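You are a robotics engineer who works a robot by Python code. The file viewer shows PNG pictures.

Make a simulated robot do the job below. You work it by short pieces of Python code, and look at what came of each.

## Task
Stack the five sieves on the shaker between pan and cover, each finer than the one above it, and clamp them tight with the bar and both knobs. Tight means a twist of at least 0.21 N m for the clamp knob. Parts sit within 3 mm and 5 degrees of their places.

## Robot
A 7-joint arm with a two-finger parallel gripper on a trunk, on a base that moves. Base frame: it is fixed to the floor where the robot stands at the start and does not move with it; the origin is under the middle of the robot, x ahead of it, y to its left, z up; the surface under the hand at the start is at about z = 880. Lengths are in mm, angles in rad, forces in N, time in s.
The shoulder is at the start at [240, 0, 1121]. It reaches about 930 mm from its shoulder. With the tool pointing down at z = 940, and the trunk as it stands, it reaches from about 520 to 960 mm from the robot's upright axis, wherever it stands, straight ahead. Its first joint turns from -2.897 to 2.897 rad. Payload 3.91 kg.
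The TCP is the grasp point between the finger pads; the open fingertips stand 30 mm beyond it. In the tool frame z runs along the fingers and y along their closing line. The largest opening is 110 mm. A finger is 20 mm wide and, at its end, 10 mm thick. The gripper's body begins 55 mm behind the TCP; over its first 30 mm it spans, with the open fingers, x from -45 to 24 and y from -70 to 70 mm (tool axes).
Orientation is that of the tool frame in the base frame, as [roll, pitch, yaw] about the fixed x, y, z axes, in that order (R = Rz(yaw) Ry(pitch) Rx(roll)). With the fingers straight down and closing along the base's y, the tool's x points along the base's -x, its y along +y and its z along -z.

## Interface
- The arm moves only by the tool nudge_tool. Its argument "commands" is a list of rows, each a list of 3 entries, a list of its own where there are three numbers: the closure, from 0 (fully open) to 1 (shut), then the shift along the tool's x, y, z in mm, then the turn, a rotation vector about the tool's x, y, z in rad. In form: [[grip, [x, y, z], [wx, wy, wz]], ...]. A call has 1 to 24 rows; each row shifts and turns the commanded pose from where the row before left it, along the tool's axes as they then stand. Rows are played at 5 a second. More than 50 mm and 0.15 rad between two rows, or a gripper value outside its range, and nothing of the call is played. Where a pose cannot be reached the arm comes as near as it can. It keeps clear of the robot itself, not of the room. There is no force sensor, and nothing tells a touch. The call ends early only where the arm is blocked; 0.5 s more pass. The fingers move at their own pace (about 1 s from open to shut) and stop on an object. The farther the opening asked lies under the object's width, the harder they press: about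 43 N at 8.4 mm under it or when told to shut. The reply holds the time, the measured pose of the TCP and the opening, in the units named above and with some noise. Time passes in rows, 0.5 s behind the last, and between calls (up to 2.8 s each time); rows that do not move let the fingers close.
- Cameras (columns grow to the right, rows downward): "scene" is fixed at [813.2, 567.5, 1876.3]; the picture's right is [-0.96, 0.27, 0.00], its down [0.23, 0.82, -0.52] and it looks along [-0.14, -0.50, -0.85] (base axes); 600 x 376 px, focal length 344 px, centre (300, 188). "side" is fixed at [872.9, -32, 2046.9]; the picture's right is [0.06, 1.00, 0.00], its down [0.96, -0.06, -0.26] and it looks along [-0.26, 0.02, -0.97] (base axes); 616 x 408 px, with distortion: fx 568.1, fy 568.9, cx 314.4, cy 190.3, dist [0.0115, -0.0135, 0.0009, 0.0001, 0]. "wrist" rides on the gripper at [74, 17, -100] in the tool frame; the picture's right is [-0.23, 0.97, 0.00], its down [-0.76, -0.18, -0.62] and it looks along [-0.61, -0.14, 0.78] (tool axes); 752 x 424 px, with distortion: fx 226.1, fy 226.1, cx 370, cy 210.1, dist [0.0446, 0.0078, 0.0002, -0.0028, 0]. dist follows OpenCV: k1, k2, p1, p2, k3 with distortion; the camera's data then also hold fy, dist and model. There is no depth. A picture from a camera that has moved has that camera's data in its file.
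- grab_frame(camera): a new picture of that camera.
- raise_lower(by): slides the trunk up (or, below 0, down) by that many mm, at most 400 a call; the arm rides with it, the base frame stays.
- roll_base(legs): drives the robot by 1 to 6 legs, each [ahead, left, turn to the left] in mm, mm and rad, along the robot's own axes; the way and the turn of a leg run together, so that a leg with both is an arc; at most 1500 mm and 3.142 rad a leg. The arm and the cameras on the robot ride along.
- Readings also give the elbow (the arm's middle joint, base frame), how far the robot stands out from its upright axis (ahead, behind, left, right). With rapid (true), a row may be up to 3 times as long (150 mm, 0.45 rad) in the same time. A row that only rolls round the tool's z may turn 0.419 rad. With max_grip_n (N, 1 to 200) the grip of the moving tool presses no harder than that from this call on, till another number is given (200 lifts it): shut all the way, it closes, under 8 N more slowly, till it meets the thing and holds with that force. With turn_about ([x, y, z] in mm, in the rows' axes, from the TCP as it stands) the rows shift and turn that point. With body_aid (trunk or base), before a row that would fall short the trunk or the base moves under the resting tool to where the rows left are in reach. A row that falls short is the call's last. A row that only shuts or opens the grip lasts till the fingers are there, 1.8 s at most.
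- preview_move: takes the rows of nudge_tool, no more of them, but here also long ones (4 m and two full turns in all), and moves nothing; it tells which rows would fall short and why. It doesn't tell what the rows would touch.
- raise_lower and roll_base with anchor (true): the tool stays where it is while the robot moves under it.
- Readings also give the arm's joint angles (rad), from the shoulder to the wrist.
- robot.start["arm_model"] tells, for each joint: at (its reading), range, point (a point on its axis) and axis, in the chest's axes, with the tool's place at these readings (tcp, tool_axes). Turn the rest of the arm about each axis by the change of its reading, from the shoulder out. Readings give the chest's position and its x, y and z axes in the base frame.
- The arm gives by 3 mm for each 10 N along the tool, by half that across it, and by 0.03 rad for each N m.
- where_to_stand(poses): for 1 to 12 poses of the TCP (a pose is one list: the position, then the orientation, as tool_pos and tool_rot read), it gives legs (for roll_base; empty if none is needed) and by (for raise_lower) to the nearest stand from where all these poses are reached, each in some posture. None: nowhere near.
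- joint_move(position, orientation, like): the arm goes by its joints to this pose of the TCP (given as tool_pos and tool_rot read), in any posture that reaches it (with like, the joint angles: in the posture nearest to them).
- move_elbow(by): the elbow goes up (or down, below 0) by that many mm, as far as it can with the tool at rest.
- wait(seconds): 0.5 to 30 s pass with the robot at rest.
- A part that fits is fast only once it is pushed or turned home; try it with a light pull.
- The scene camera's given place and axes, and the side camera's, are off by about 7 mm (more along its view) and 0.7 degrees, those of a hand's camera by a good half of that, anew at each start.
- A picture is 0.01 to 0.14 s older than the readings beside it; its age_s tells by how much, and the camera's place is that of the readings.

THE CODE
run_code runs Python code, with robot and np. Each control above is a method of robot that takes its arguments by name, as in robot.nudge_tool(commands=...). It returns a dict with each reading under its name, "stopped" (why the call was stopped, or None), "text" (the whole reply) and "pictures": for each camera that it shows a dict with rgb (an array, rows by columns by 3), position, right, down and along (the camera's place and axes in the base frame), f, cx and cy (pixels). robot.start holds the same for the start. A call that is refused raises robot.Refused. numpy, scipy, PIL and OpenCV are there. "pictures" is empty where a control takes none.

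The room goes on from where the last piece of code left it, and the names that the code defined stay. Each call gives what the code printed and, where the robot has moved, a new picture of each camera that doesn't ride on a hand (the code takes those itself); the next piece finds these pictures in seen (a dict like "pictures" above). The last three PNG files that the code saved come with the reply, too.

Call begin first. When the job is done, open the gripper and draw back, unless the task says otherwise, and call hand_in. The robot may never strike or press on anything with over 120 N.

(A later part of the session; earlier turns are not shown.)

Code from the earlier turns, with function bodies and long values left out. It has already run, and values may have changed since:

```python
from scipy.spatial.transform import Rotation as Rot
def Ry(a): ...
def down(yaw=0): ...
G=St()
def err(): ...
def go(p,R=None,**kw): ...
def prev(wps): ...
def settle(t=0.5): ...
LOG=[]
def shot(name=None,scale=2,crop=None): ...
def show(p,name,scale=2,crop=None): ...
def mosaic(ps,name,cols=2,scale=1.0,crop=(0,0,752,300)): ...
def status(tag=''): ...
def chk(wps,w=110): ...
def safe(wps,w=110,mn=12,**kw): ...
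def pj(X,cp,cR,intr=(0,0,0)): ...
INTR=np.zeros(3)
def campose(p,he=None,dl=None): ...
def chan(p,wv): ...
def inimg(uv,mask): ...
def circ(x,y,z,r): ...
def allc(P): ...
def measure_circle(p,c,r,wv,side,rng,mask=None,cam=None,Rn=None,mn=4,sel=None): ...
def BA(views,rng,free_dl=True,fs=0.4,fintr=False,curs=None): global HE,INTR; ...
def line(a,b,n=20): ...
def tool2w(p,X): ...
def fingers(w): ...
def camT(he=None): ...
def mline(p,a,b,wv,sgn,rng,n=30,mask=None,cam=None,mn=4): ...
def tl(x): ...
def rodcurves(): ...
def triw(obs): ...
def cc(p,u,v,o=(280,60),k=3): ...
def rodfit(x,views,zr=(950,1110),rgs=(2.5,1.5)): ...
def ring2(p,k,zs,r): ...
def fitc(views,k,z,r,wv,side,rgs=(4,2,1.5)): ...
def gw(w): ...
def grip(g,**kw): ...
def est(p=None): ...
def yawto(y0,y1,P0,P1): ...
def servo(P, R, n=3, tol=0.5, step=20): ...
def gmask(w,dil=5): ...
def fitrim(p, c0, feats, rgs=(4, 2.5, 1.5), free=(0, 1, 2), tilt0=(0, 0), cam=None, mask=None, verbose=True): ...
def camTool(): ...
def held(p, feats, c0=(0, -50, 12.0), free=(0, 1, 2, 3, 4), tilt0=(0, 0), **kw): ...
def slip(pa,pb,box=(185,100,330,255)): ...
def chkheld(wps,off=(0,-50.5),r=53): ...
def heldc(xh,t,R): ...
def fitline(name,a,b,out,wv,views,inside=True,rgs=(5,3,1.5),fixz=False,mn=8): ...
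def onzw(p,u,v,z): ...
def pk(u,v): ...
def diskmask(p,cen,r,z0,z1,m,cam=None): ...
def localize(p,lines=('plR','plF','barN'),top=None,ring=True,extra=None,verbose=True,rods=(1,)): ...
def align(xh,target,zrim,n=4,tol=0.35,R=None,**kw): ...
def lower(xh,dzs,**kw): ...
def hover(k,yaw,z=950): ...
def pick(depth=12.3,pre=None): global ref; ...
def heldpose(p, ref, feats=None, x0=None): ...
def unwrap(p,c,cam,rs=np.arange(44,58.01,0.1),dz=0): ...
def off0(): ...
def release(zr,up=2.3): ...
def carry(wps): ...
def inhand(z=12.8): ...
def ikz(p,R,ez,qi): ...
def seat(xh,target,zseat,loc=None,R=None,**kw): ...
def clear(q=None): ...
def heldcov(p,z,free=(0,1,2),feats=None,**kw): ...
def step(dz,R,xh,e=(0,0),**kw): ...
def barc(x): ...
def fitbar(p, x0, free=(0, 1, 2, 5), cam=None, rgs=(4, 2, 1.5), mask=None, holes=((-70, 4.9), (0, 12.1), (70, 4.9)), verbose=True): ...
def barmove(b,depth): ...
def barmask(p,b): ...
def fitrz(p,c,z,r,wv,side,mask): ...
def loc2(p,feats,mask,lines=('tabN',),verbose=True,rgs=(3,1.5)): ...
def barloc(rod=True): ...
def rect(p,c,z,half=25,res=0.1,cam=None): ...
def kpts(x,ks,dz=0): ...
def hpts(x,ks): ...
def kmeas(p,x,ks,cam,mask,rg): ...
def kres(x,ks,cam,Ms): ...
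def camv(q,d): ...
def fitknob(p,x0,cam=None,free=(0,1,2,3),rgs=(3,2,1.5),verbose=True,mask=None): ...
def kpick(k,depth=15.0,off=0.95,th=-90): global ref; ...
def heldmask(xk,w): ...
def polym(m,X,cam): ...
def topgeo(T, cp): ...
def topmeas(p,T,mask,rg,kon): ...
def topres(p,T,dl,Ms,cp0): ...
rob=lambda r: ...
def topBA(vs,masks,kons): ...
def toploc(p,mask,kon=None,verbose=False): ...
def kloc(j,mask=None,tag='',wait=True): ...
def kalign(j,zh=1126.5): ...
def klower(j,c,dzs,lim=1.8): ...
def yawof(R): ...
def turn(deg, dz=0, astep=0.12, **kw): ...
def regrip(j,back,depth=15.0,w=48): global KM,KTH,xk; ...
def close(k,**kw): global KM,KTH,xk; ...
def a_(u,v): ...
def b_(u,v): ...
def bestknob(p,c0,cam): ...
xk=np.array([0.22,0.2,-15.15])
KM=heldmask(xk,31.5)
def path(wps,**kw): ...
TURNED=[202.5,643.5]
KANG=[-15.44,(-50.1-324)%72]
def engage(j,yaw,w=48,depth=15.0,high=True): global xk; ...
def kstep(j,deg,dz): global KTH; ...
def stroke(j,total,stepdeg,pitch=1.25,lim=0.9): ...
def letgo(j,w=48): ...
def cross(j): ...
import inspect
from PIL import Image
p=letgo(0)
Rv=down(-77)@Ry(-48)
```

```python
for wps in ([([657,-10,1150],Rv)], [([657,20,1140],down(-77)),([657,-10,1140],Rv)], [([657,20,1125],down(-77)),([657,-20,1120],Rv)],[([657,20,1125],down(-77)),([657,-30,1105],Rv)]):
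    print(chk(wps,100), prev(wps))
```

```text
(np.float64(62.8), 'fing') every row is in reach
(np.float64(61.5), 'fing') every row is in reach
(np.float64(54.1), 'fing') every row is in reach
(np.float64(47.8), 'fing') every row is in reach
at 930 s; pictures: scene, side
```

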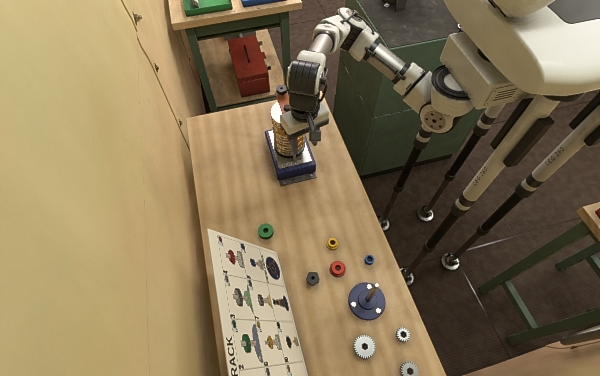

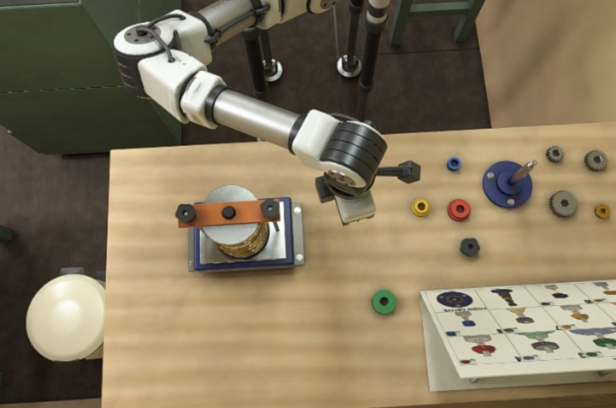

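```python
safe([([657,20,1125],down(-77)),([657,-30,1103],Rv)],w=100,g=gw(100)); settle(1.0); status()
p=shot(); print(p['position'],p['along']); show(p,'w',1.5); show(p,'w2',8,crop=(300,130,450,240))
```

```text
t 932.5 pos [657.8, -30.6, 1103.4] err [ 0.8 -0.6  0.4] aerr [ 0.19  0.15 -0.04] w 100.3 q [0.8, 2.08, -1.63, 2.13, -1.58, 1.98, -0.57] elb [484, -200, 1337] clr [201, 263, 220] 
 t 933.5 pos [657.8, -30.3, 1103.9] err [ 0.8 -0.3  0.9] aerr [ 0.19  0.15 -0.04] w 100.3 q [0.8, 2.09, -1.63, 2.13, -1.58, 1.98, -0.57] elb [484, -200, 1337] clr [202, 263, 221] 
[ 645.9   94.7 1116.6] [ 0.08 -0.99 -0.08]
at 934 s; pictures: scene, side, w.png, w2.png
```

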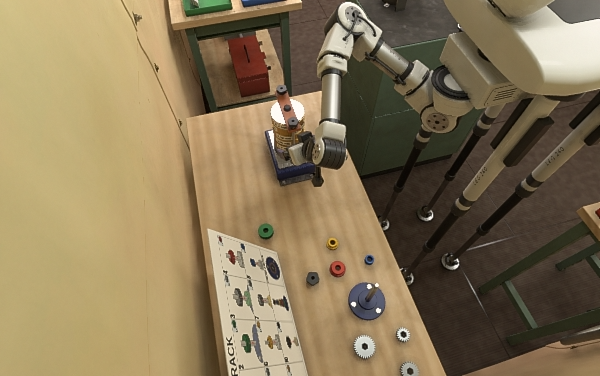

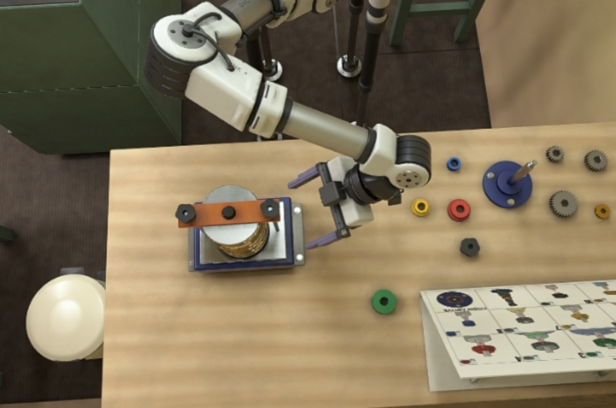

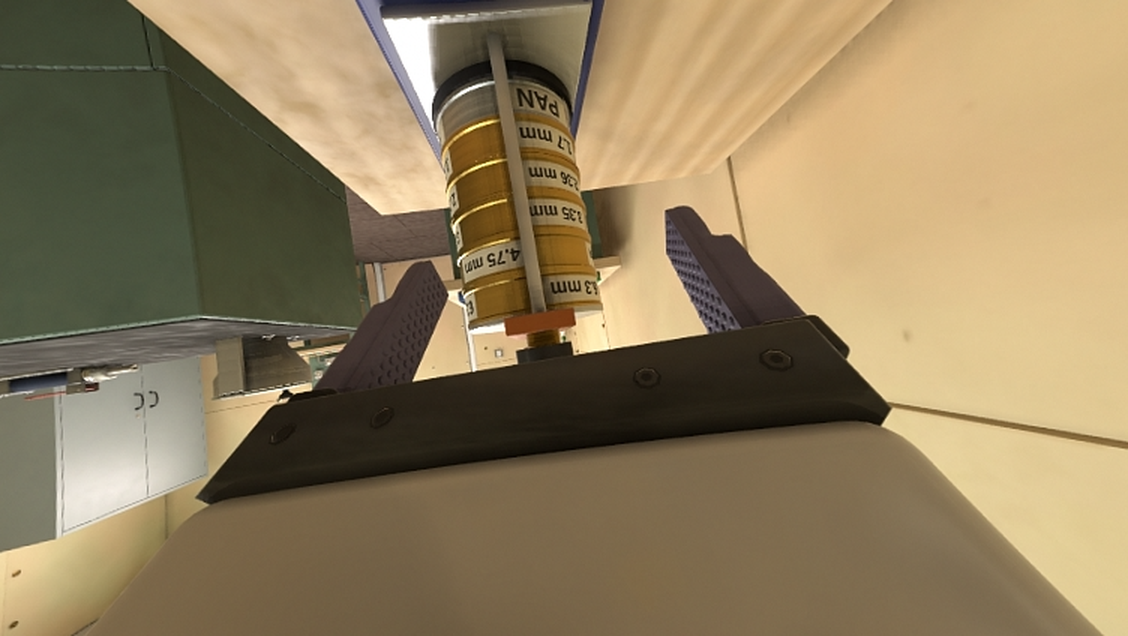

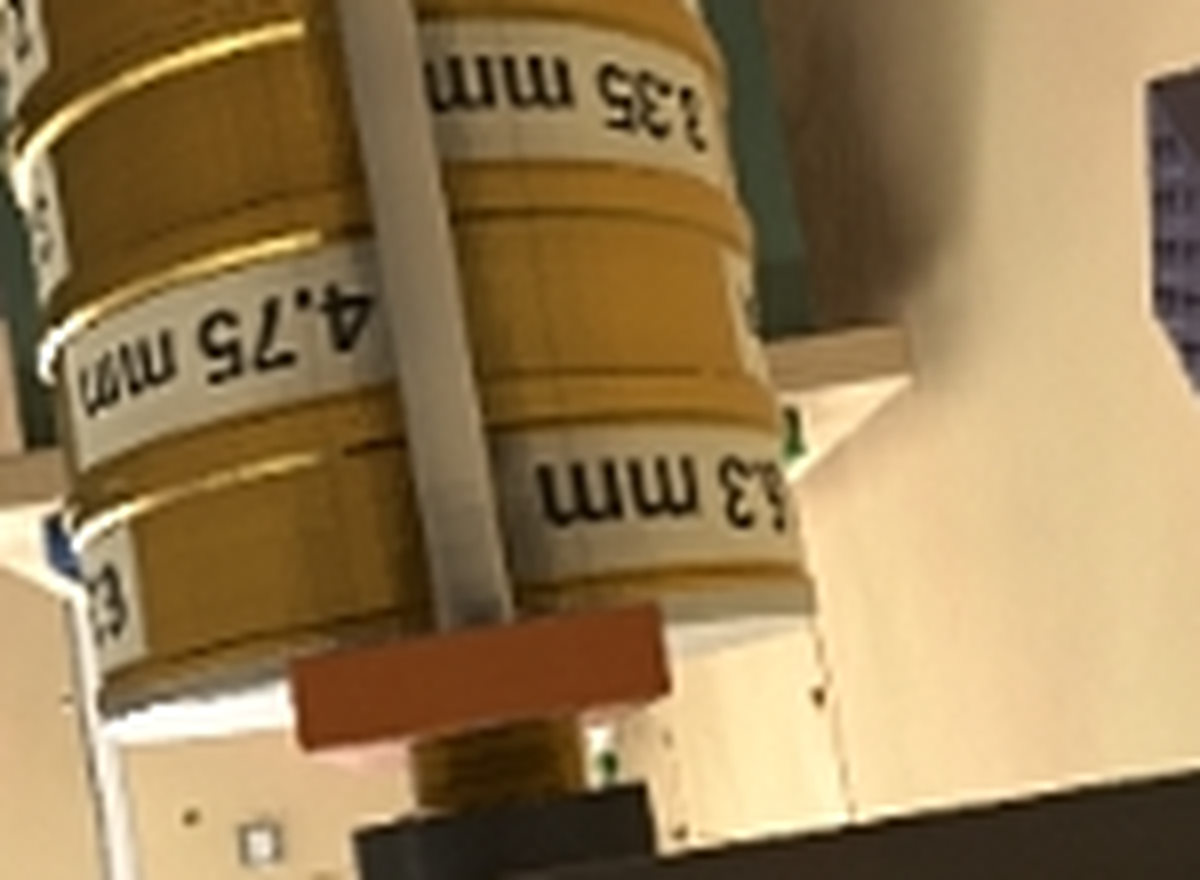

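```python
import cv2
def sideview(yplane,name,xr=(625,690),zr=(1085,1140),n=5,sc=16):
    ims=[]
    xs=np.arange(xr[0],xr[1],1/sc); zs=np.arange(zr[1],zr[0],-1/sc)
    X,Z=np.meshgrid(xs,zs); W=np.c_[X.ravel(),np.full(X.size,yplane),Z.ravel()]
    acc=[]
    for i in range(n):
        p=shot(); acc.append(p['rgb'].astype(float))
    A=np.mean(acc,0); cp,cR=campose(p)
    u=pj(W,cp,cR,INTR).reshape(X.shape+(2,)).astype(np.float32)
    im=cv2.remap(A.astype(np.float32),u[...,0],u[...,1],cv2.INTER_CUBIC)
    im=(np.clip(im/255,0,1)**0.7*255).astype(np.uint8).copy()
    for z in range(zr[0],zr[1],5):
        r=int((zr[1]-z)*sc); cv2.line(im,(0,r),(40,r),(0,0,255),1); cv2.putText(im,str(z),(42,r+5),0,0.5,(0,0,255),1)
    Image.fromarray(im).save(name+'.png'); print('cam',cp); return im
im=sideview(-92.0,'w2')
```

```text
cam [ 649.65   94.14 1119.77]
at 934 s; pictures: w2.png
```

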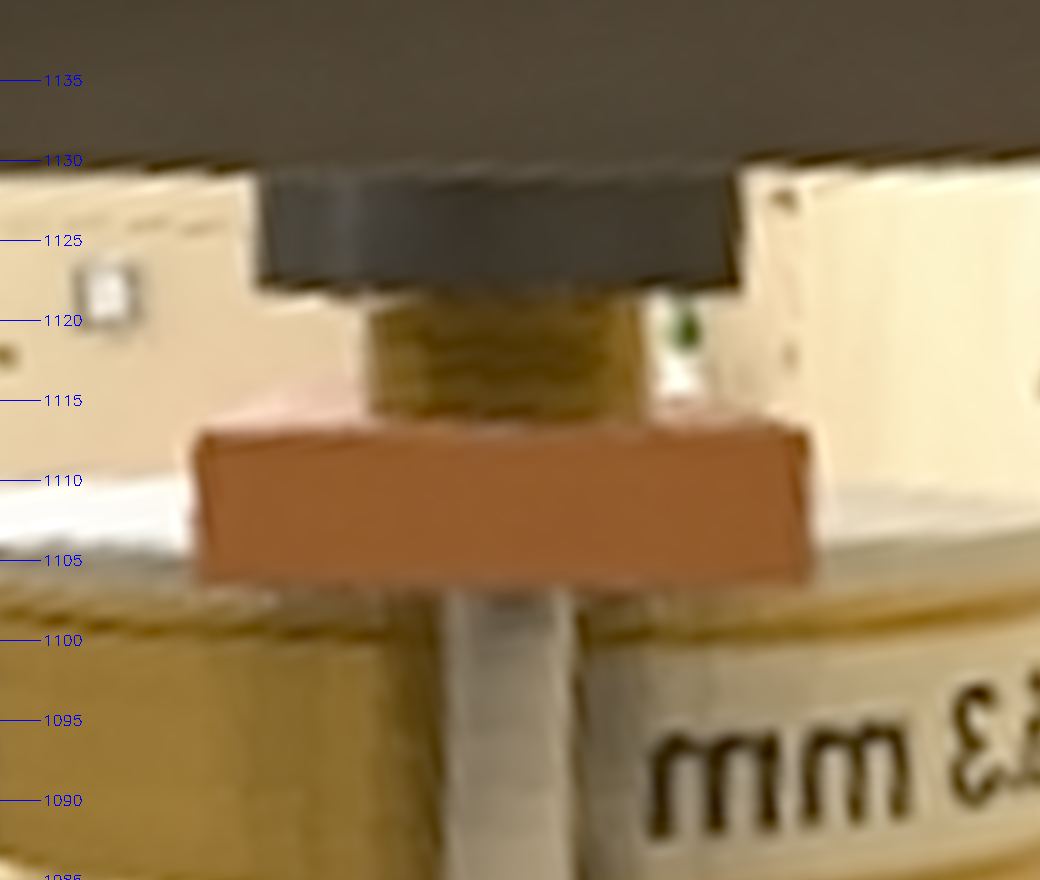

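```python
safe([([657,20,1130],down(-77)),([657,20,1190],down(-77))],w=100,g=gw(48)); 
cross(1)
p,k=engage(1,2,high=True)
close(k)
go(G.p+[0,0,-0.5],quiet=True)
p,c,done=stroke(1,150,15,lim=0.7)
show(p,'w',1)
```

```text
t 935.7 pos [659.0, 21.0, 1189.6] err [ 2.   1.  -0.4] aerr [0.08 0.17 0.13] w 47.5 q [0.97, 1.89, -1.17, 1.88, -1.12, 1.83, -0.76] elb [455, -262, 1287] clr [240, 248, 238] 
 t 937.6 pos [660.5, -234.8, 1184.2] err [3.11 5.47 0.2 ] aerr [ 0.07  0.33 -0.21] w 47.5 q [1.41, 1.89, -1.27, 1.68, -1.2, 1.83, -0.66] elb [326, -328, 1289] clr [293, 251, 270] 
  servo e [-0.04 -0.48 -1.7 ] a [0.02 0.03 0.29]
  knob in tool [  0.4   -0.17 -15.47 138.38] world [ 657.66 -240.14 1134.76] hub 1112.66 angle 68.38 expected 67.9
 t 946.3 pos [656.6, -240.3, 1150.1] err [-0.06 -0.38  1.48] aerr [-0.03 -0.    0.15] w 47.5 q [1.43, 1.8, -1.28, 1.74, -1.28, 1.81, -2.79] elb [323, -339, 1259] clr [267, 221, 242] 
grip t 947.3 pos [656.7, -240.6, 1150.1] err [ 0.04 -0.68  1.48] aerr [0.03 0.   0.15] w 30.8 q [1.43, 1.81, -1.28, 1.74, -1.28, 1.81, -2.79] elb [321, -340, 1258] clr [268, 222, 242] 
knob [  0.38   0.17 -15.48 138.29] med 0.06 [('top', 21), ('bot', 19), ('hole', 28)]
yaw  -13.0 turned 1298.5 hub 1112.35 cmd-z -1.9 e [-0.5  -0.21] lag 0.37 (read 0.53) inhand 138.22 n 70 q7 -2.54
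yaw  -28.0 turned 1313.5 hub 1112.15 cmd-z -1.7 e [-0.71 -0.07] lag 0.27 (read 0.35) inhand 138.09 n 66 q7 -2.29
yaw  -43.0 turned 1328.5 hub 1111.85 cmd-z -1.5 e [-0.79  0.09] lag 0.16 (read 0.22) inhand 138.25 n 66 q7 -2.03
yaw  -58.0 turned 1343.5 hub 1112.09 cmd-z -1.8 e [-0.47  0.24] lag 0.42 (read 0.44) inhand 138.43 n 66 q7 -1.78
yaw  -73.0 turned 1358.5 hub 1111.27 cmd-z -1.0 e [-0.67  0.38] lag 0.33 (read 0.26) inhand 139.05 n 67 q7 -1.54
yaw  -88.0 turned 1373.5 hub 1111.64 cmd-z -1.4 e [-0.36  0.17] lag 0.14 (read 0.13) inhand 139.29 n 62 q7 -1.29
yaw -103.0 turned 1388.5 hub 1112.46 cmd-z -2.3 e [-0.86 -0.22] lag 0.25 (read 0.18) inhand 139.13 n 58 q7 -1.02
yaw -118.0 turned 1403.5 hub 1112.59 cmd-z -2.5 e [-1.08  0.04] lag 0.19 (read 0.17) inhand 138.84 n 55 q7 -0.76
yaw -133.0 turned 1418.5 hub 1112.65 cmd-z -2.6 e [-1.19  0.07] lag 0.17 (read 0.10) inhand 138.67 n 51 q7 -0.49
yaw -148.0 turned 1433.5 hub 1112.02 cmd-z -2.0 e [-0.84  0.2 ] lag 0.38 (read 0.20) inhand 141.63 n 52 q7 -0.24
resists after 150
at 963 s; pictures: scene, side, w.png
```

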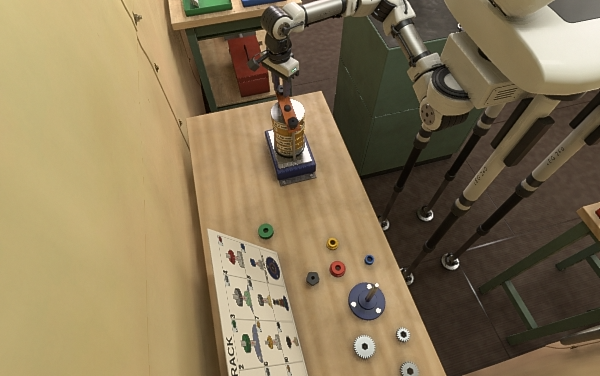

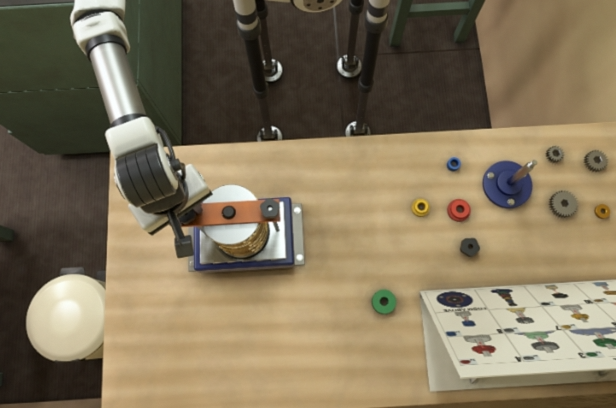

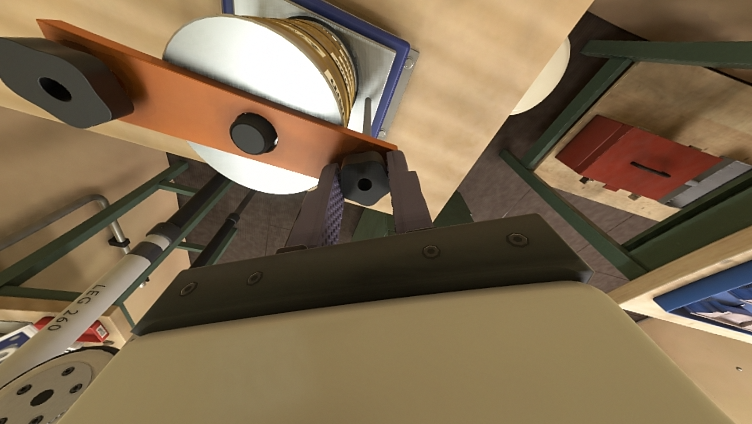

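```python
for i in range(4):
    p,c=kstep(1,5,1.25*5/360)
    if p['lag']>0.9: break
show(p,'w',6,crop=(310,130,440,240))
```

```text
yaw -153.0 turned 1438.5 hub 1112.03 cmd-z -2.0 e [-1.08  0.26] lag 0.26 (read 0.16) inhand 141.15 n 46 q7 -0.15
yaw -158.0 turned 1443.5 hub 1112.07 cmd-z -2.1 e [-1.03  0.43] lag 0.24 (read 0.06) inhand 140.75 n 43 q7 -0.05
yaw -163.0 turned 1448.5 hub 1111.99 cmd-z -2.0 e [-0.96  0.29] lag 0.36 (read 0.25) inhand 140.61 n 42 q7 0.03
yaw -168.0 turned 1453.5 hub 1111.89 cmd-z -1.9 e [-0.97 -0.  ] lag 0.58 (read 0.55) inhand 140.78 n 42 q7 0.11
at 967 s; pictures: scene, side, w.png
```

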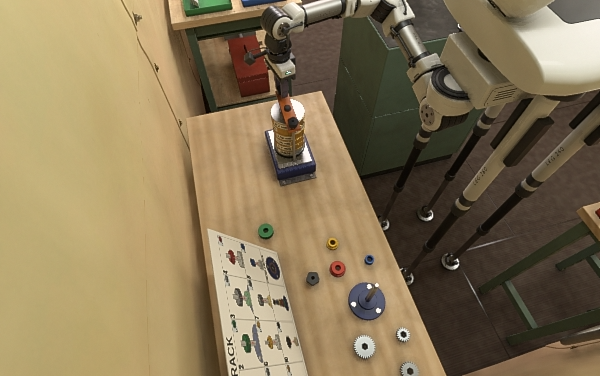

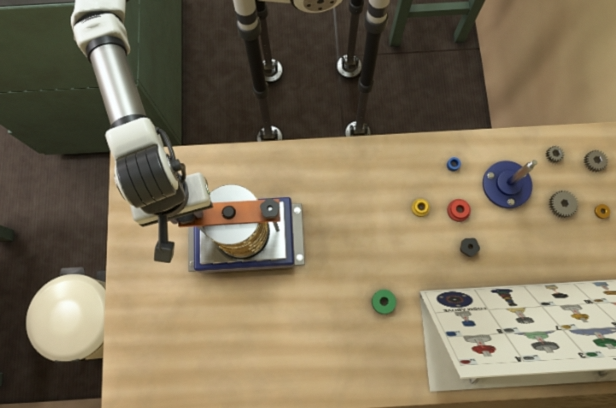

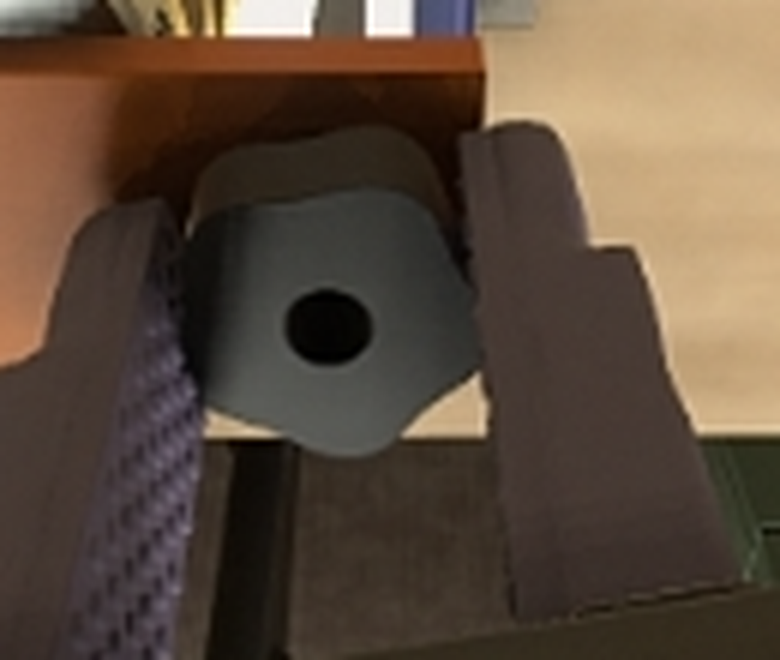

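```python
KTH=140.7
p,c,done=stroke(1,150,6,lim=0.9)
show(p,'w',6,crop=(310,130,440,240))
```

```text
yaw -174.0 turned 1459.5 hub 1112.40 cmd-z -2.5 e [-1.18  0.1 ] lag 0.45 (read 0.36) inhand 141.27 n 43 q7 0.21
yaw  180.0 turned 1465.5 hub 1112.05 cmd-z -2.1 e [-1.16 -0.22] lag 0.32 (read 0.29) inhand 141.15 n 46 q7 0.31
yaw  174.0 turned 1471.5 hub 1112.17 cmd-z -2.3 e [-1.07 -0.16] lag 0.51 (read 0.38) inhand 140.96 n 51 q7 0.43
yaw  168.0 turned 1477.5 hub 1111.89 cmd-z -2.0 e [-0.98 -0.37] lag 0.27 (read 0.20) inhand 141.01 n 54 q7 0.54
yaw  162.0 turned 1483.5 hub 1111.87 cmd-z -2.0 e [-0.93 -0.21] lag 0.23 (read 0.18) inhand 141.18 n 56 q7 0.64
yaw  156.0 turned 1489.5 hub 1111.57 cmd-z -1.7 e [-0.88 -0.2 ] lag 0.45 (read 0.39) inhand 141.81 n 56 q7 0.73
yaw  150.0 turned 1495.5 hub 1111.68 cmd-z -1.9 e [-0.38 -0.38] lag 0.10 (read 0.09) inhand 141.83 n 58 q7 0.86
yaw  144.0 turned 1501.5 hub 1112.09 cmd-z -2.3 e [-0.12 -0.31] lag 0.39 (read 0.36) inhand 142.09 n 62 q7 0.95
yaw  138.0 turned 1507.5 hub 1112.01 cmd-z -2.3 e [-0.2  -0.32] lag 0.33 (read 0.35) inhand 142.11 n 65 q7 1.05
yaw  132.0 turned 1513.5 hub 1111.65 cmd-z -1.9 e [-0.28 -0.4 ] lag 0.14 (read 0.16) inhand 142.42 n 66 q7 1.16
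yaw  126.0 turned 1519.5 hub 1111.78 cmd-z -2.1 e [-0.24 -0.39] lag 0.42 (read 0.49) inhand 142.67 n 67 q7 1.27
yaw  120.0 turned 1525.5 hub 1111.83 cmd-z -2.1 e [ 0.09 -0.28] lag 0.25 (read 0.24) inhand 142.70 n 66 q7 1.36
yaw  114.0 turned 1531.5 hub 1111.50 cmd-z -1.8 e [ 0.65 -0.44] lag 0.29 (read 0.34) inhand 142.87 n 66 q7 1.48
yaw  108.0 turned 1537.5 hub 1111.61 cmd-z -2.0 e [ 0.74 -0.42] lag 0.28 (read 0.21) inhand 142.90 n 64 q7 1.58
yaw  102.0 turned 1543.5 hub 1111.30 cmd-z -1.7 e [ 0.46 -0.49] lag 0.33 (read 0.36) inhand 143.15 n 60 q7 1.67
yaw   96.0 turned 1549.5 hub 1111.64 cmd-z -2.0 e [ 0.26 -0.39] lag 0.23 (read 0.23) inhand 142.99 n 60 q7 1.80
yaw   90.0 turned 1555.5 hub 1111.53 cmd-z -1.9 e [ 0.27 -0.48] lag 0.51 (read 0.45) inhand 143.12 n 65 q7 1.90
yaw   84.0 turned 1561.5 hub 1111.38 cmd-z -1.8 e [ 0.02 -0.54] lag 0.49 (read 0.49) inhand 143.06 n 68 q7 2.00
yaw   78.0 turned 1567.5 hub 1111.12 cmd-z -1.6 e [ 0.   -0.63] lag 0.48 (read 0.47) inhand 143.06 n 68 q7 2.09
yaw   72.0 turned 1573.5 hub 1111.98 cmd-z -2.5 e [-0.27 -0.38] lag 0.55 (read 0.57) inhand 142.98 n 67 q7 2.21
yaw   66.0 turned 1579.5 hub 1111.84 cmd-z -2.3 e [-0.22 -0.4 ] lag 0.28 (read 0.33) inhand 143.00 n 70 q7 2.32
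yaw   60.0 turned 1585.5 hub 1111.74 cmd-z -2.3 e [-0.46 -0.82] lag 1.58 (read 1.63) inhand 143.73 n 71 q7 2.40
resists after 132
at 990 s; pictures: scene, side, w.png
```

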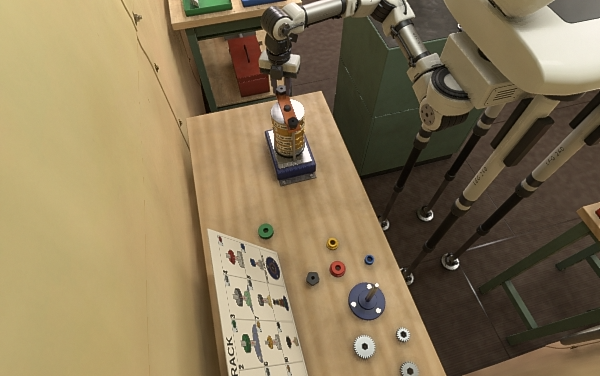

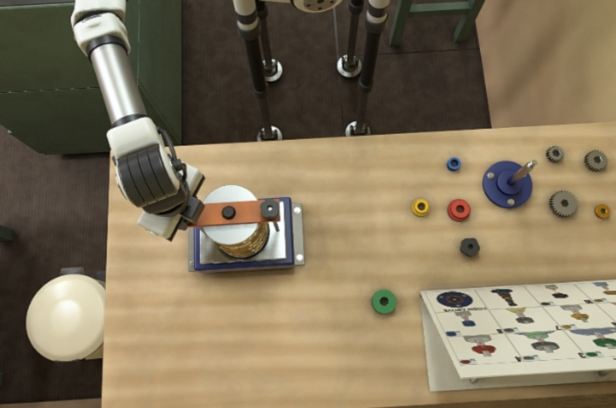

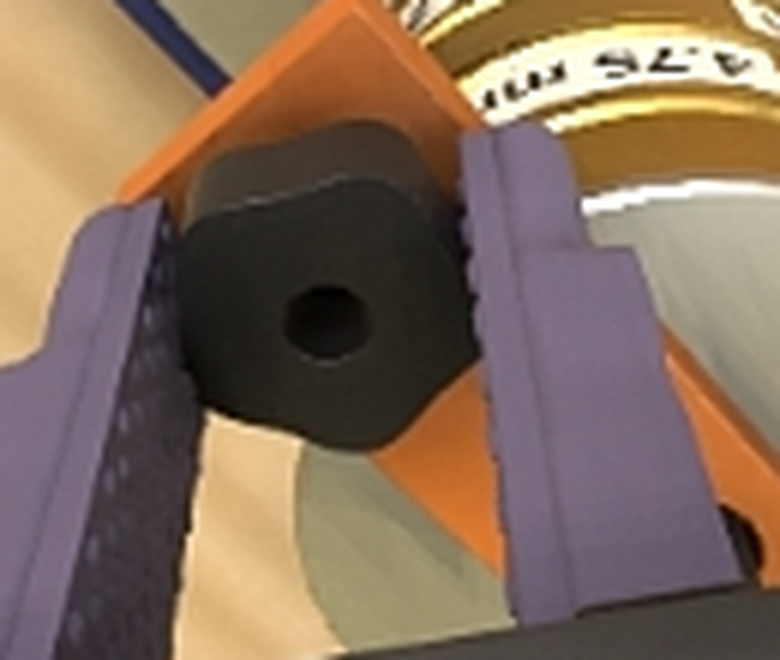

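```python
settle(1.0); p=shot(); t,Rm=toploc(p,KM); print('held lag',np.degrees(Rot.from_matrix(Rm@G.R.T).as_rotvec())[2], err()[1][2], 'w',G.r['gripper_width'])
k=fitknob(p,np.r_[xk,KTH]); KTH=k[3]; xk=k[:3].copy(); print('world angle',(k[3]+yawof(Rm))%72)
p=letgo(1)
go(G.p+[0,0,35],step=12,quiet=True)
cross(0)
p,k=engage(0,25,high=True)
close(k)
p,c,done=stroke(0,150,5,lim=0.8)
show(p,'w',1)
```

```text
held lag 1.541633243996616 1.6268493959676322 w 30.6
knob [ -0.08   0.22 -15.32 146.75] med 0.08 [('top', 22), ('bot', 18), ('hole', 30)]
world angle 64.29628817008529
grip t 991.3 pos [657.5, -240.4, 1149.2] err [ 0.51 -0.25  2.13] aerr [-0.27  0.11  0.08] w 47.8 q [1.46, 1.97, -1.4, 1.74, -1.15, 1.66, 2.42] elb [312, -325, 1308] clr [268, 227, 251] 
  free knob at [ 657.76 -239.93 1134.4 ] hub 1112.3 angle 64.37 lag -0.01
 t 997.3 pos [657.1, -98.6, 1183.8] err [-0.44  1.9  -0.2 ] aerr [0.01 0.07 0.54] w 47.8 q [1.24, 1.89, -1.2, 1.87, -1.14, 1.82, 0.41] elb [378, -308, 1285] clr [252, 255, 253] 
  servo e [ 0.11  0.47 -1.46] a [ 0.07  0.01 -0.08]
  knob in tool [  0.6    0.17 -14.68 155.74] world [ 658.02 -100.42 1134.44] hub 1112.34 angle 36.83 expected 36.91
 t 1006.9 pos [658.3, -99.9, 1149.1] err [-0.09  1.34 -0.73] aerr [-0.01 -0.07  0.01] w 47.8 q [1.23, 1.78, -1.21, 1.93, -1.24, 1.83, -2.8] elb [390, -320, 1253] clr [219, 223, 219] 
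grip t 1007.7 pos [658.3, -99.9, 1149.1] err [-0.09  1.34 -0.73] aerr [-0.01 -0.07  0.01] w 31.5 q [1.23, 1.78, -1.21, 1.93, -1.24, 1.83, -2.8] elb [390, -320, 1253] clr [219, 223, 219] 
knob [  0.63   0.14 -14.72 155.56] med 0.08 [('top', 24), ('bot', 21), ('hole', 27)]
yaw   20.0 turned 1448.5 hub 1112.16 cmd-z 0.8 e [-0.52  0.06] lag 0.39 (read 0.32) inhand 155.48 n 73 q7 -2.72
yaw   15.0 turned 1453.5 hub 1112.48 cmd-z 0.5 e [-0.27 -0.19] lag 0.32 (read 0.22) inhand 155.55 n 73 q7 -2.64
yaw   10.0 turned 1458.5 hub 1112.44 cmd-z 0.5 e [-0.15 -0.08] lag 0.38 (read 0.40) inhand 155.50 n 73 q7 -2.55
yaw    5.0 turned 1463.5 hub 1112.39 cmd-z 0.6 e [-0.19 -0.05] lag 0.25 (read 0.08) inhand 155.51 n 74 q7 -2.47
yaw   -0.0 turned 1468.5 hub 1112.09 cmd-z 0.8 e [-0.26  0.11] lag 0.57 (read 0.49) inhand 155.47 n 77 q7 -2.39
yaw   -5.0 turned 1473.5 hub 1112.21 cmd-z 0.7 e [-0.15  0.08] lag 0.31 (read 0.27) inhand 155.49 n 72 q7 -2.30
yaw  -10.0 turned 1478.5 hub 1112.22 cmd-z 0.7 e [-0.13  0.12] lag 0.48 (read 0.34) inhand 155.58 n 70 q7 -2.22
yaw  -15.0 turned 1483.5 hub 1112.17 cmd-z 0.7 e [-0.09  0.15] lag 0.36 (read 0.30) inhand 155.63 n 70 q7 -2.14
yaw  -20.0 turned 1488.5 hub 1112.29 cmd-z 0.6 e [-0.02  0.08] lag 0.22 (read 0.14) inhand 155.66 n 68 q7 -2.05
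yaw  -25.0 turned 1493.5 hub 1111.97 cmd-z 0.9 e [-0.    0.15] lag 0.38 (read 0.33) inhand 155.59 n 67 q7 -1.97
yaw  -30.0 turned 1498.5 hub 1111.86 cmd-z 1.0 e [0.   0.18] lag 0.21 (read 0.17) inhand 155.61 n 67 q7 -1.89
yaw  -35.0 turned 1503.5 hub 1111.83 cmd-z 1.0 e [0.05 0.18] lag 0.41 (read 0.30) inhand 155.57 n 66 q7 -1.81
yaw  -40.0 turned 1508.5 hub 1111.71 cmd-z 1.1 e [0.05 0.33] lag 0.20 (read 0.20) inhand 155.66 n 65 q7 -1.73
yaw  -45.0 turned 1513.5 hub 1111.73 cmd-z 1.0 e [0.11 0.28] lag 0.23 (read 0.28) inhand 155.72 n 65 q7 -1.64
yaw  -50.0 turned 1518.5 hub 1112.02 cmd-z 0.7 e [0.16 0.2 ] lag 0.43 (read 0.35) inhand 155.79 n 64 q7 -1.57
yaw  -55.0 turned 1523.5 hub 1112.04 cmd-z 0.7 e [0.24 0.2 ] lag 0.36 (read 0.31) inhand 155.90 n 67 q7 -1.48
yaw  -60.0 turned 1528.5 hub 1111.75 cmd-z 1.0 e [0.11 0.29] lag 0.18 (read 0.21) inhand 155.91 n 69 q7 -1.38
yaw  -65.0 turned 1533.5 hub 1111.55 cmd-z 1.1 e [0.16 0.34] lag 0.44 (read 0.51) inhand 155.71 n 67 q7 -1.30
yaw  -70.0 turned 1538.5 hub 1111.79 cmd-z 0.9 e [0.26 0.3 ] lag 0.17 (read 0.18) inhand 155.86 n 68 q7 -1.22
yaw  -75.0 turned 1543.5 hub 1111.72 cmd-z 0.9 e [0.35 0.27] lag 0.11 (read 0.08) inhand 156.02 n 68 q7 -1.13
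yaw  -80.0 turned 1548.5 hub 1111.60 cmd-z 1.0 e [0.12 0.36] lag 0.43 (read 0.44) inhand 156.03 n 68 q7 -1.04
yaw  -85.0 turned 1553.5 hub 1111.89 cmd-z 0.7 e [0.42 0.19] lag 0.41 (read 0.45) inhand 156.26 n 67 q7 -0.96
yaw  -90.0 turned 1558.5 hub 1111.66 cmd-z 1.0 e [0.2  0.26] lag 0.28 (read 0.30) inhand 156.12 n 64 q7 -0.86
yaw  -95.0 turned 1563.5 hub 1111.65 cmd-z 1.0 e [0.34 0.21] lag 0.25 (read 0.31) inhand 156.00 n 56 q7 -0.78
yaw -100.0 turned 1568.5 hub 1111.54 cmd-z 1.0 e [0.47 0.3 ] lag 0.30 (read 0.33) inhand 155.96 n 56 q7 -0.70
yaw -105.0 turned 1573.5 hub 1111.76 cmd-z 0.8 e [0.34 0.17] lag 0.19 (read 0.23) inhand 156.39 n 54 q7 -0.60
yaw -110.0 turned 1578.5 hub 1111.66 cmd-z 0.9 e [0.52 0.22] lag 0.42 (read 0.53) inhand 156.48 n 54 q7 -0.52
yaw -115.0 turned 1583.5 hub 1111.62 cmd-z 0.9 e [0.68 0.17] lag 0.50 (read 0.55) inhand 156.61 n 53 q7 -0.44
yaw -120.0 turned 1588.5 hub 1111.56 cmd-z 1.0 e [0.33 0.1 ] lag 0.32 (read 0.33) inhand 156.47 n 53 q7 -0.35
yaw -125.0 turned 1593.5 hub 1111.47 cmd-z 1.0 e [0.39 0.1 ] lag 0.48 (read 0.46) inhand 156.34 n 54 q7 -0.26
at 1040 s; pictures: scene, side, w.png
```

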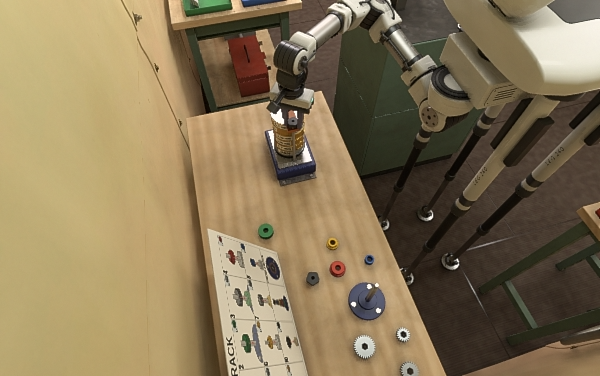

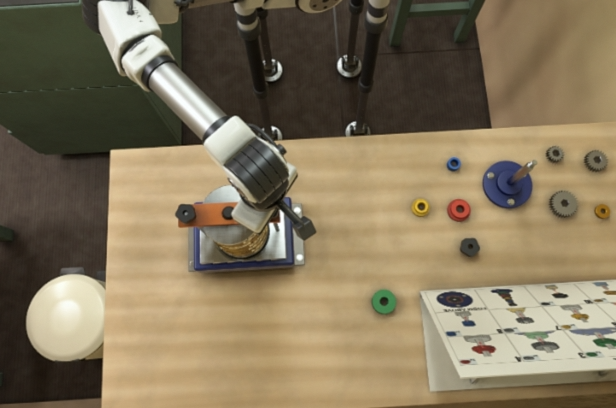

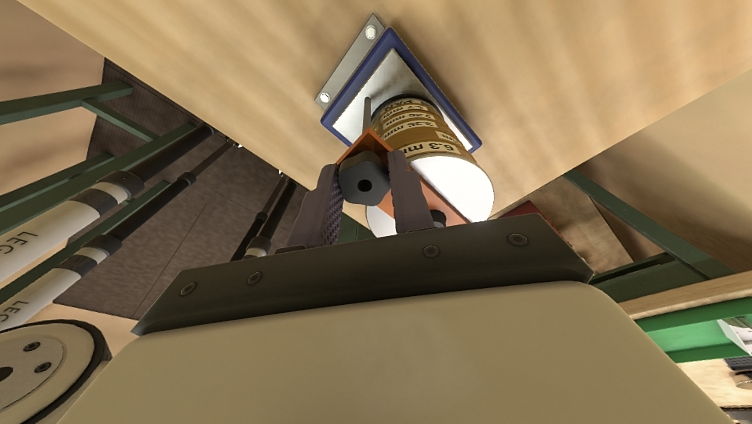

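```python
KTH=156.4
p,c,done=stroke(0,170,5,lim=0.9)
show(p,'w',1)
```

```text
yaw -130.0 turned 1598.5 hub 1111.31 cmd-z 1.2 e [0.33 0.09] lag 0.27 (read 0.30) inhand 156.40 n 55 q7 -0.18
yaw -135.0 turned 1603.5 hub 1111.40 cmd-z 1.1 e [0.34 0.06] lag 0.49 (read 0.49) inhand 156.55 n 53 q7 -0.09
yaw -140.0 turned 1608.5 hub 1111.15 cmd-z 1.3 e [0.49 0.4 ] lag 0.68 (read 0.62) inhand 156.59 n 55 q7 -0.01
yaw -145.0 turned 1613.5 hub 1111.32 cmd-z 1.1 e [-0.27 -0.2 ] lag 0.97 (read 0.87) inhand 151.43 n 33 q7 0.07
resists after 20
at 1044 s; pictures: scene, side, w.png
```

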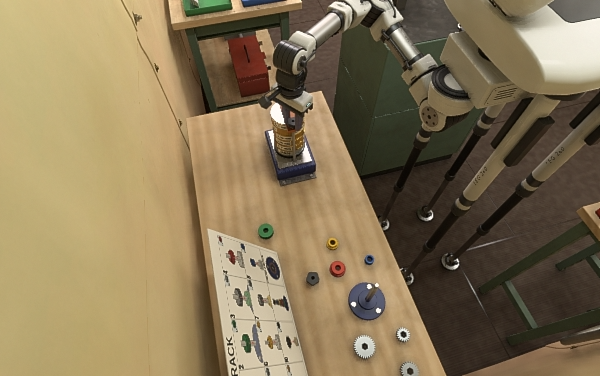

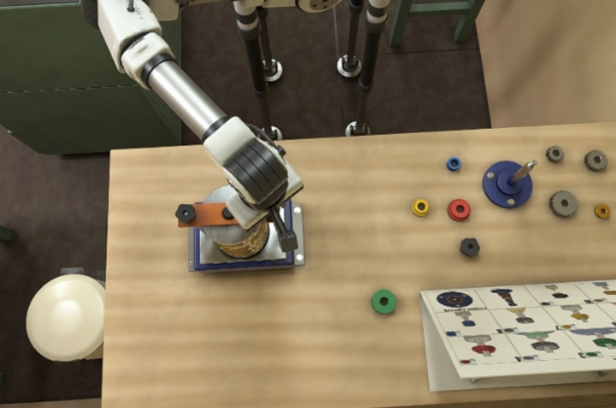

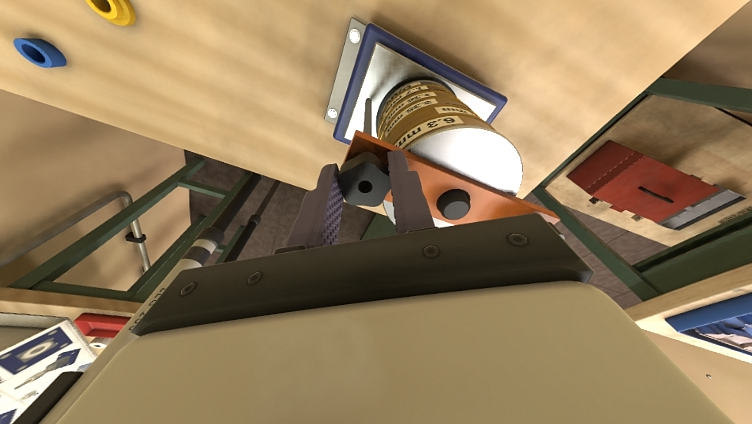

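```python
settle(0.5); p=shot(); status()
mosaic([LOG[-4],LOG[-3],LOG[-2],LOG[-1]],'w',cols=2,scale=5,crop=(315,135,425,225))
for th0 in (156,161,166,171):
    k=fitknob(p,np.r_[xk,th0])
```

```text
t 1044.4 pos [660.2, -99.2, 1147.3] err [ 0.86  1.16 -1.94] aerr [0.17 0.41 0.87] w 31.7 q [1.29, 1.98, -1.34, 1.92, -1.1, 1.64, 0.07] elb [364, -306, 1315] clr [227, 246, 244] 
knob [  2.16   0.06 -15.37 160.19] med 0.09 [('top', 20), ('bot', 2), ('hole', 30)]
knob [  2.16   0.06 -15.36 160.18] med 0.09 [('top', 20), ('bot', 2), ('hole', 30)]
knob [  2.16   0.06 -15.36 160.18] med 0.09 [('top', 20), ('bot', 2), ('hole', 30)]
knob [  2.17   0.06 -15.37 160.22] med 0.09 [('top', 20), ('bot', 2), ('hole', 30)]
at 1044 s; pictures: scene, side, w.png
```

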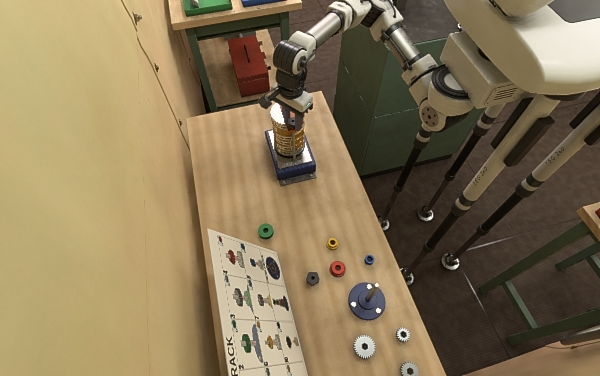

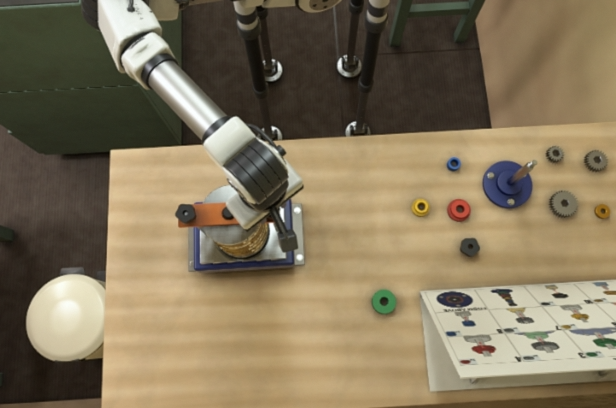

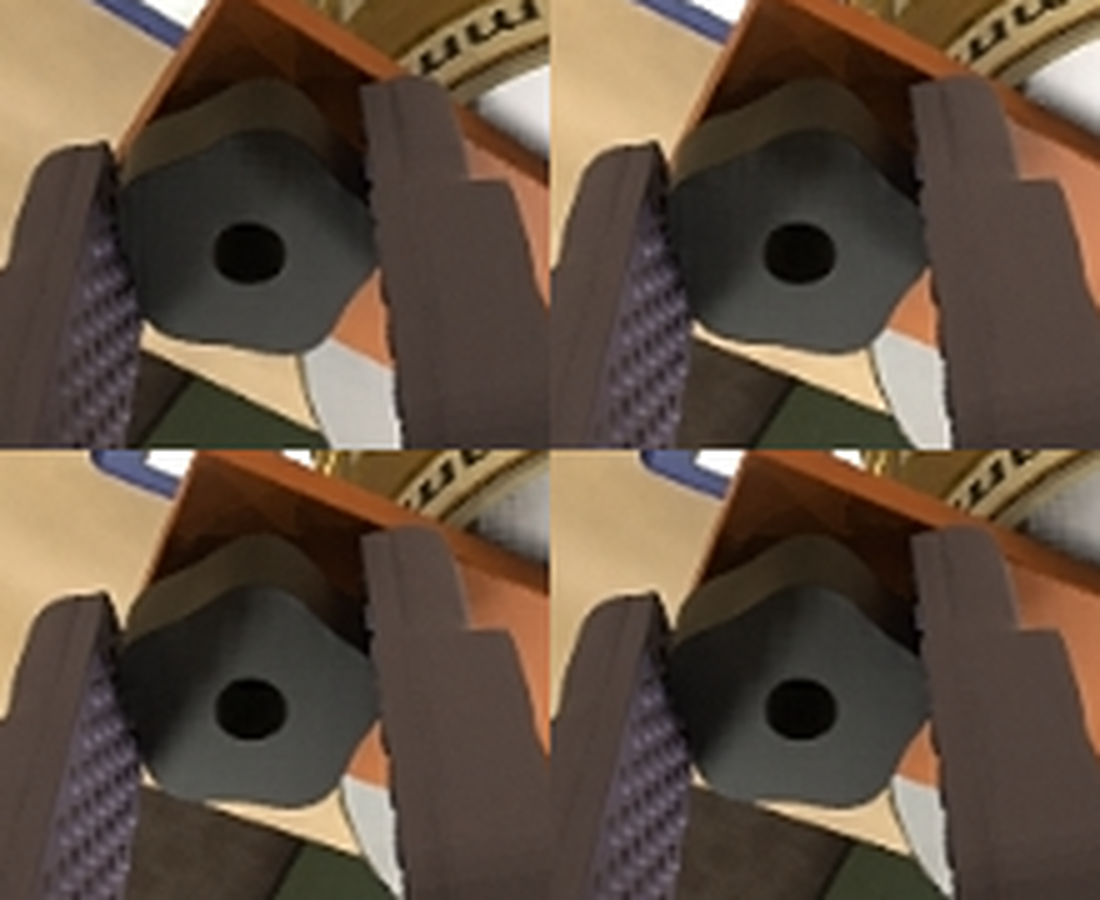

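```python
xk=k[:3].copy(); KTH=k[3]
def probe(j,deg):
    global xk,KTH
    turn(deg,0); settle(0.8); p=shot(); t,Rm=toploc(p,KM); lag=np.degrees(Rot.from_matrix(Rm@G.R.T).as_rotvec())[2]
    best=fitknob(p,np.r_[xk,KTH+deg*0.5],verbose=False); xk=best[:3].copy(); KTH=best[3]; TURNED[j]+=deg
    print('yaw %.1f lag %.2f read %.2f inhand %s world angle %.2f w %.1f'%(yawof(G.R),lag,err()[1][2],best,(best[3]+yawof(Rm))%72,G.r['gripper_width'])); return p
t,Rm=toploc(p,KM); print('world angle',(KTH+yawof(Rm))%72)
p=probe(0,3); p=probe(0,3)
```

```text
world angle 16.169203171953455
yaw -148.0 lag 0.73 read 0.66 inhand [  2.57   0.09 -15.05 164.59] world angle 17.31 w 31.7
yaw -151.0 lag 0.76 read 0.68 inhand [  3.31   0.09 -15.08 166.54] world angle 16.30 w 31.6
at 1047 s; pictures: scene, side
```

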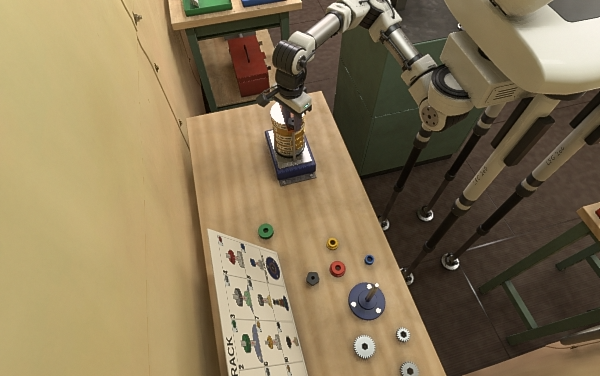

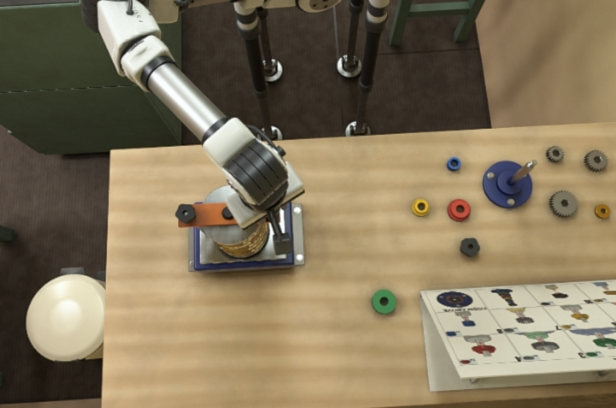

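```python
p=letgo(0)
yw=((KANG[0]-142)+18+17)%36-18-17; print('yaw',yw)
p,k=engage(0,yw,high=False)
t,Rm=toploc(p,heldmask(k[:3],48)); print('free lag',np.degrees(Rot.from_matrix(Rm@G.R.T).as_rotvec())[2])
close(k)
p=probe(0,0.01)
for i in range(3):
    p=probe(0,2)
    if err()[1][2]>1.2: break
```

```text
grip t 1048.2 pos [660.3, -98.2, 1150.7] err [0.83 2.37 1.46] aerr [ 0.06 -0.03  0.05] w 47.7 q [1.28, 1.96, -1.33, 1.92, -1.12, 1.65, 0.19] elb [366, -308, 1312] clr [228, 246, 244] 
  free knob at [ 657.26 -100.3  1133.71] hub 1111.61 angle 16.62 lag 0.23
yaw -17.378300282949766
  knob in tool [  0.31  -0.31 -14.97  33.97] world [ 657.4  -100.69 1134.27] hub 1112.17 angle 16.63 expected 16.62
 t 1055.2 pos [658.3, -100.3, 1148.4] err [ 1.36  0.3  -0.18] aerr [ 0.03  0.17 -0.02] w 47.7 q [1.24, 1.81, -1.23, 1.92, -1.22, 1.79, -2.07] elb [381, -318, 1259] clr [220, 226, 224] 
free lag 0.035275250758178396
grip t 1056.2 pos [658.2, -100.8, 1148.4] err [ 1.26 -0.2  -0.18] aerr [ 0.1   0.21 -0.19] w 30.4 q [1.24, 1.81, -1.23, 1.92, -1.22, 1.8, -2.07] elb [381, -318, 1259] clr [220, 226, 224] 
knob [  0.26   0.11 -14.93  34.05] med 0.09 [('top', 21), ('bot', 22), ('hole', 26)]
yaw -17.4 lag -0.05 read -0.18 inhand [  0.25   0.11 -14.93  34.08] world angle 16.65 w 30.4
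yaw -19.4 lag 0.95 read 0.79 inhand [  0.18   0.1  -14.93  34.82] world angle 16.39 w 30.3
yaw -21.4 lag 1.29 read 1.24 inhand [ -0.     0.06 -15.02  36.62] world angle 16.52 w 30.3
at 1061 s; pictures: scene, side
```

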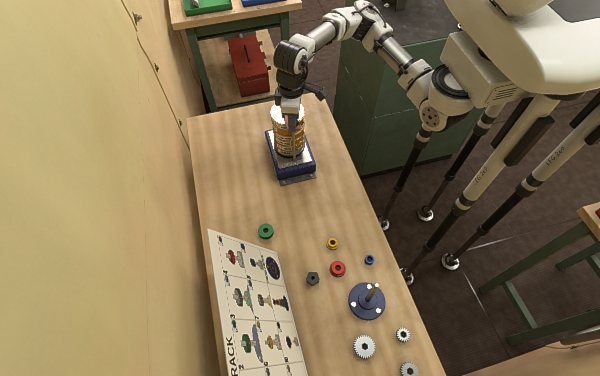

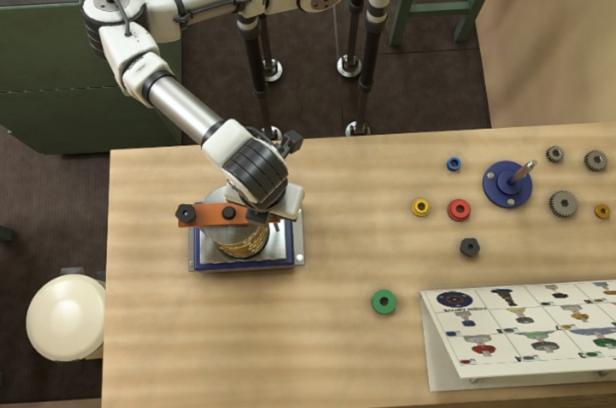

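```python
p=letgo(0)
go(G.p+[0,0,35],step=12,quiet=True)
cross(1)
yw=((KANG[1]-142)+18+40)%36-18-40; print('yaw',yw)
p,k=engage(1,yw,high=True)
t,Rm=toploc(p,heldmask(k[:3],48)); print('free lag',np.degrees(Rot.from_matrix(Rm@G.R.T).as_rotvec())[2])
close(k)
p=probe(1,0.01)
for i in range(3):
    p=probe(1,2)
    if err()[1][2]>1.1: break
```

```text
grip t 1061.8 pos [658.5, -100.0, 1148.2] err [ 1.56  0.58 -0.38] aerr [0.05 0.23 0.27] w 48.3 q [1.24, 1.82, -1.24, 1.92, -1.21, 1.79, -2.01] elb [382, -317, 1266] clr [221, 227, 225] 
  free knob at [ 657.41 -100.7  1133.96] hub 1111.86 angle 16.73 lag 0.21
 t 1067.1 pos [659.3, -238.8, 1184.5] err [1.91 1.47 0.5 ] aerr [-0.05  0.27 -0.19] w 48.3 q [1.44, 1.98, -1.34, 1.68, -1.13, 1.74, -0.42] elb [314, -322, 1316] clr [297, 257, 279] 
yaw -41.6312722327302
  servo e [-1.03  0.07 -0.19] a [0.02 0.08 0.16]
  knob in tool [ -0.37   0.46 -15.15 249.6 ] world [ 657.79 -240.37 1133.79] hub 1111.69 angle 64.4 expected 64.37
 t 1073.8 pos [658.1, -240.2, 1149.2] err [-0.63  1.3   0.46] aerr [0.15 0.4  0.34] w 48.3 q [1.43, 1.85, -1.31, 1.73, -1.24, 1.78, -2.05] elb [321, -334, 1270] clr [269, 223, 245] 
free lag 0.4374311459729201
grip t 1074.8 pos [658.3, -239.9, 1149.2] err [-0.43  1.6   0.46] aerr [0.2  0.36 0.34] w 30.5 q [1.43, 1.85, -1.31, 1.73, -1.24, 1.78, -2.05] elb [321, -334, 1270] clr [269, 223, 245] 
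knob [ -0.45   0.13 -14.98 249.73] med 0.08 [('top', 22), ('bot', 20), ('hole', 26)]
yaw -41.6 lag 0.42 read 0.35 inhand [ -0.42   0.13 -15.03 249.74] world angle 64.52 w 30.5
yaw -43.6 lag 1.11 read 1.04 inhand [ -0.38   0.15 -14.92 250.84] world angle 64.31 w 30.4
yaw -45.6 lag 1.46 read 1.38 inhand [ -0.32   0.16 -14.85 252.44] world angle 64.26 w 30.4
at 1079 s; pictures: scene, side
```

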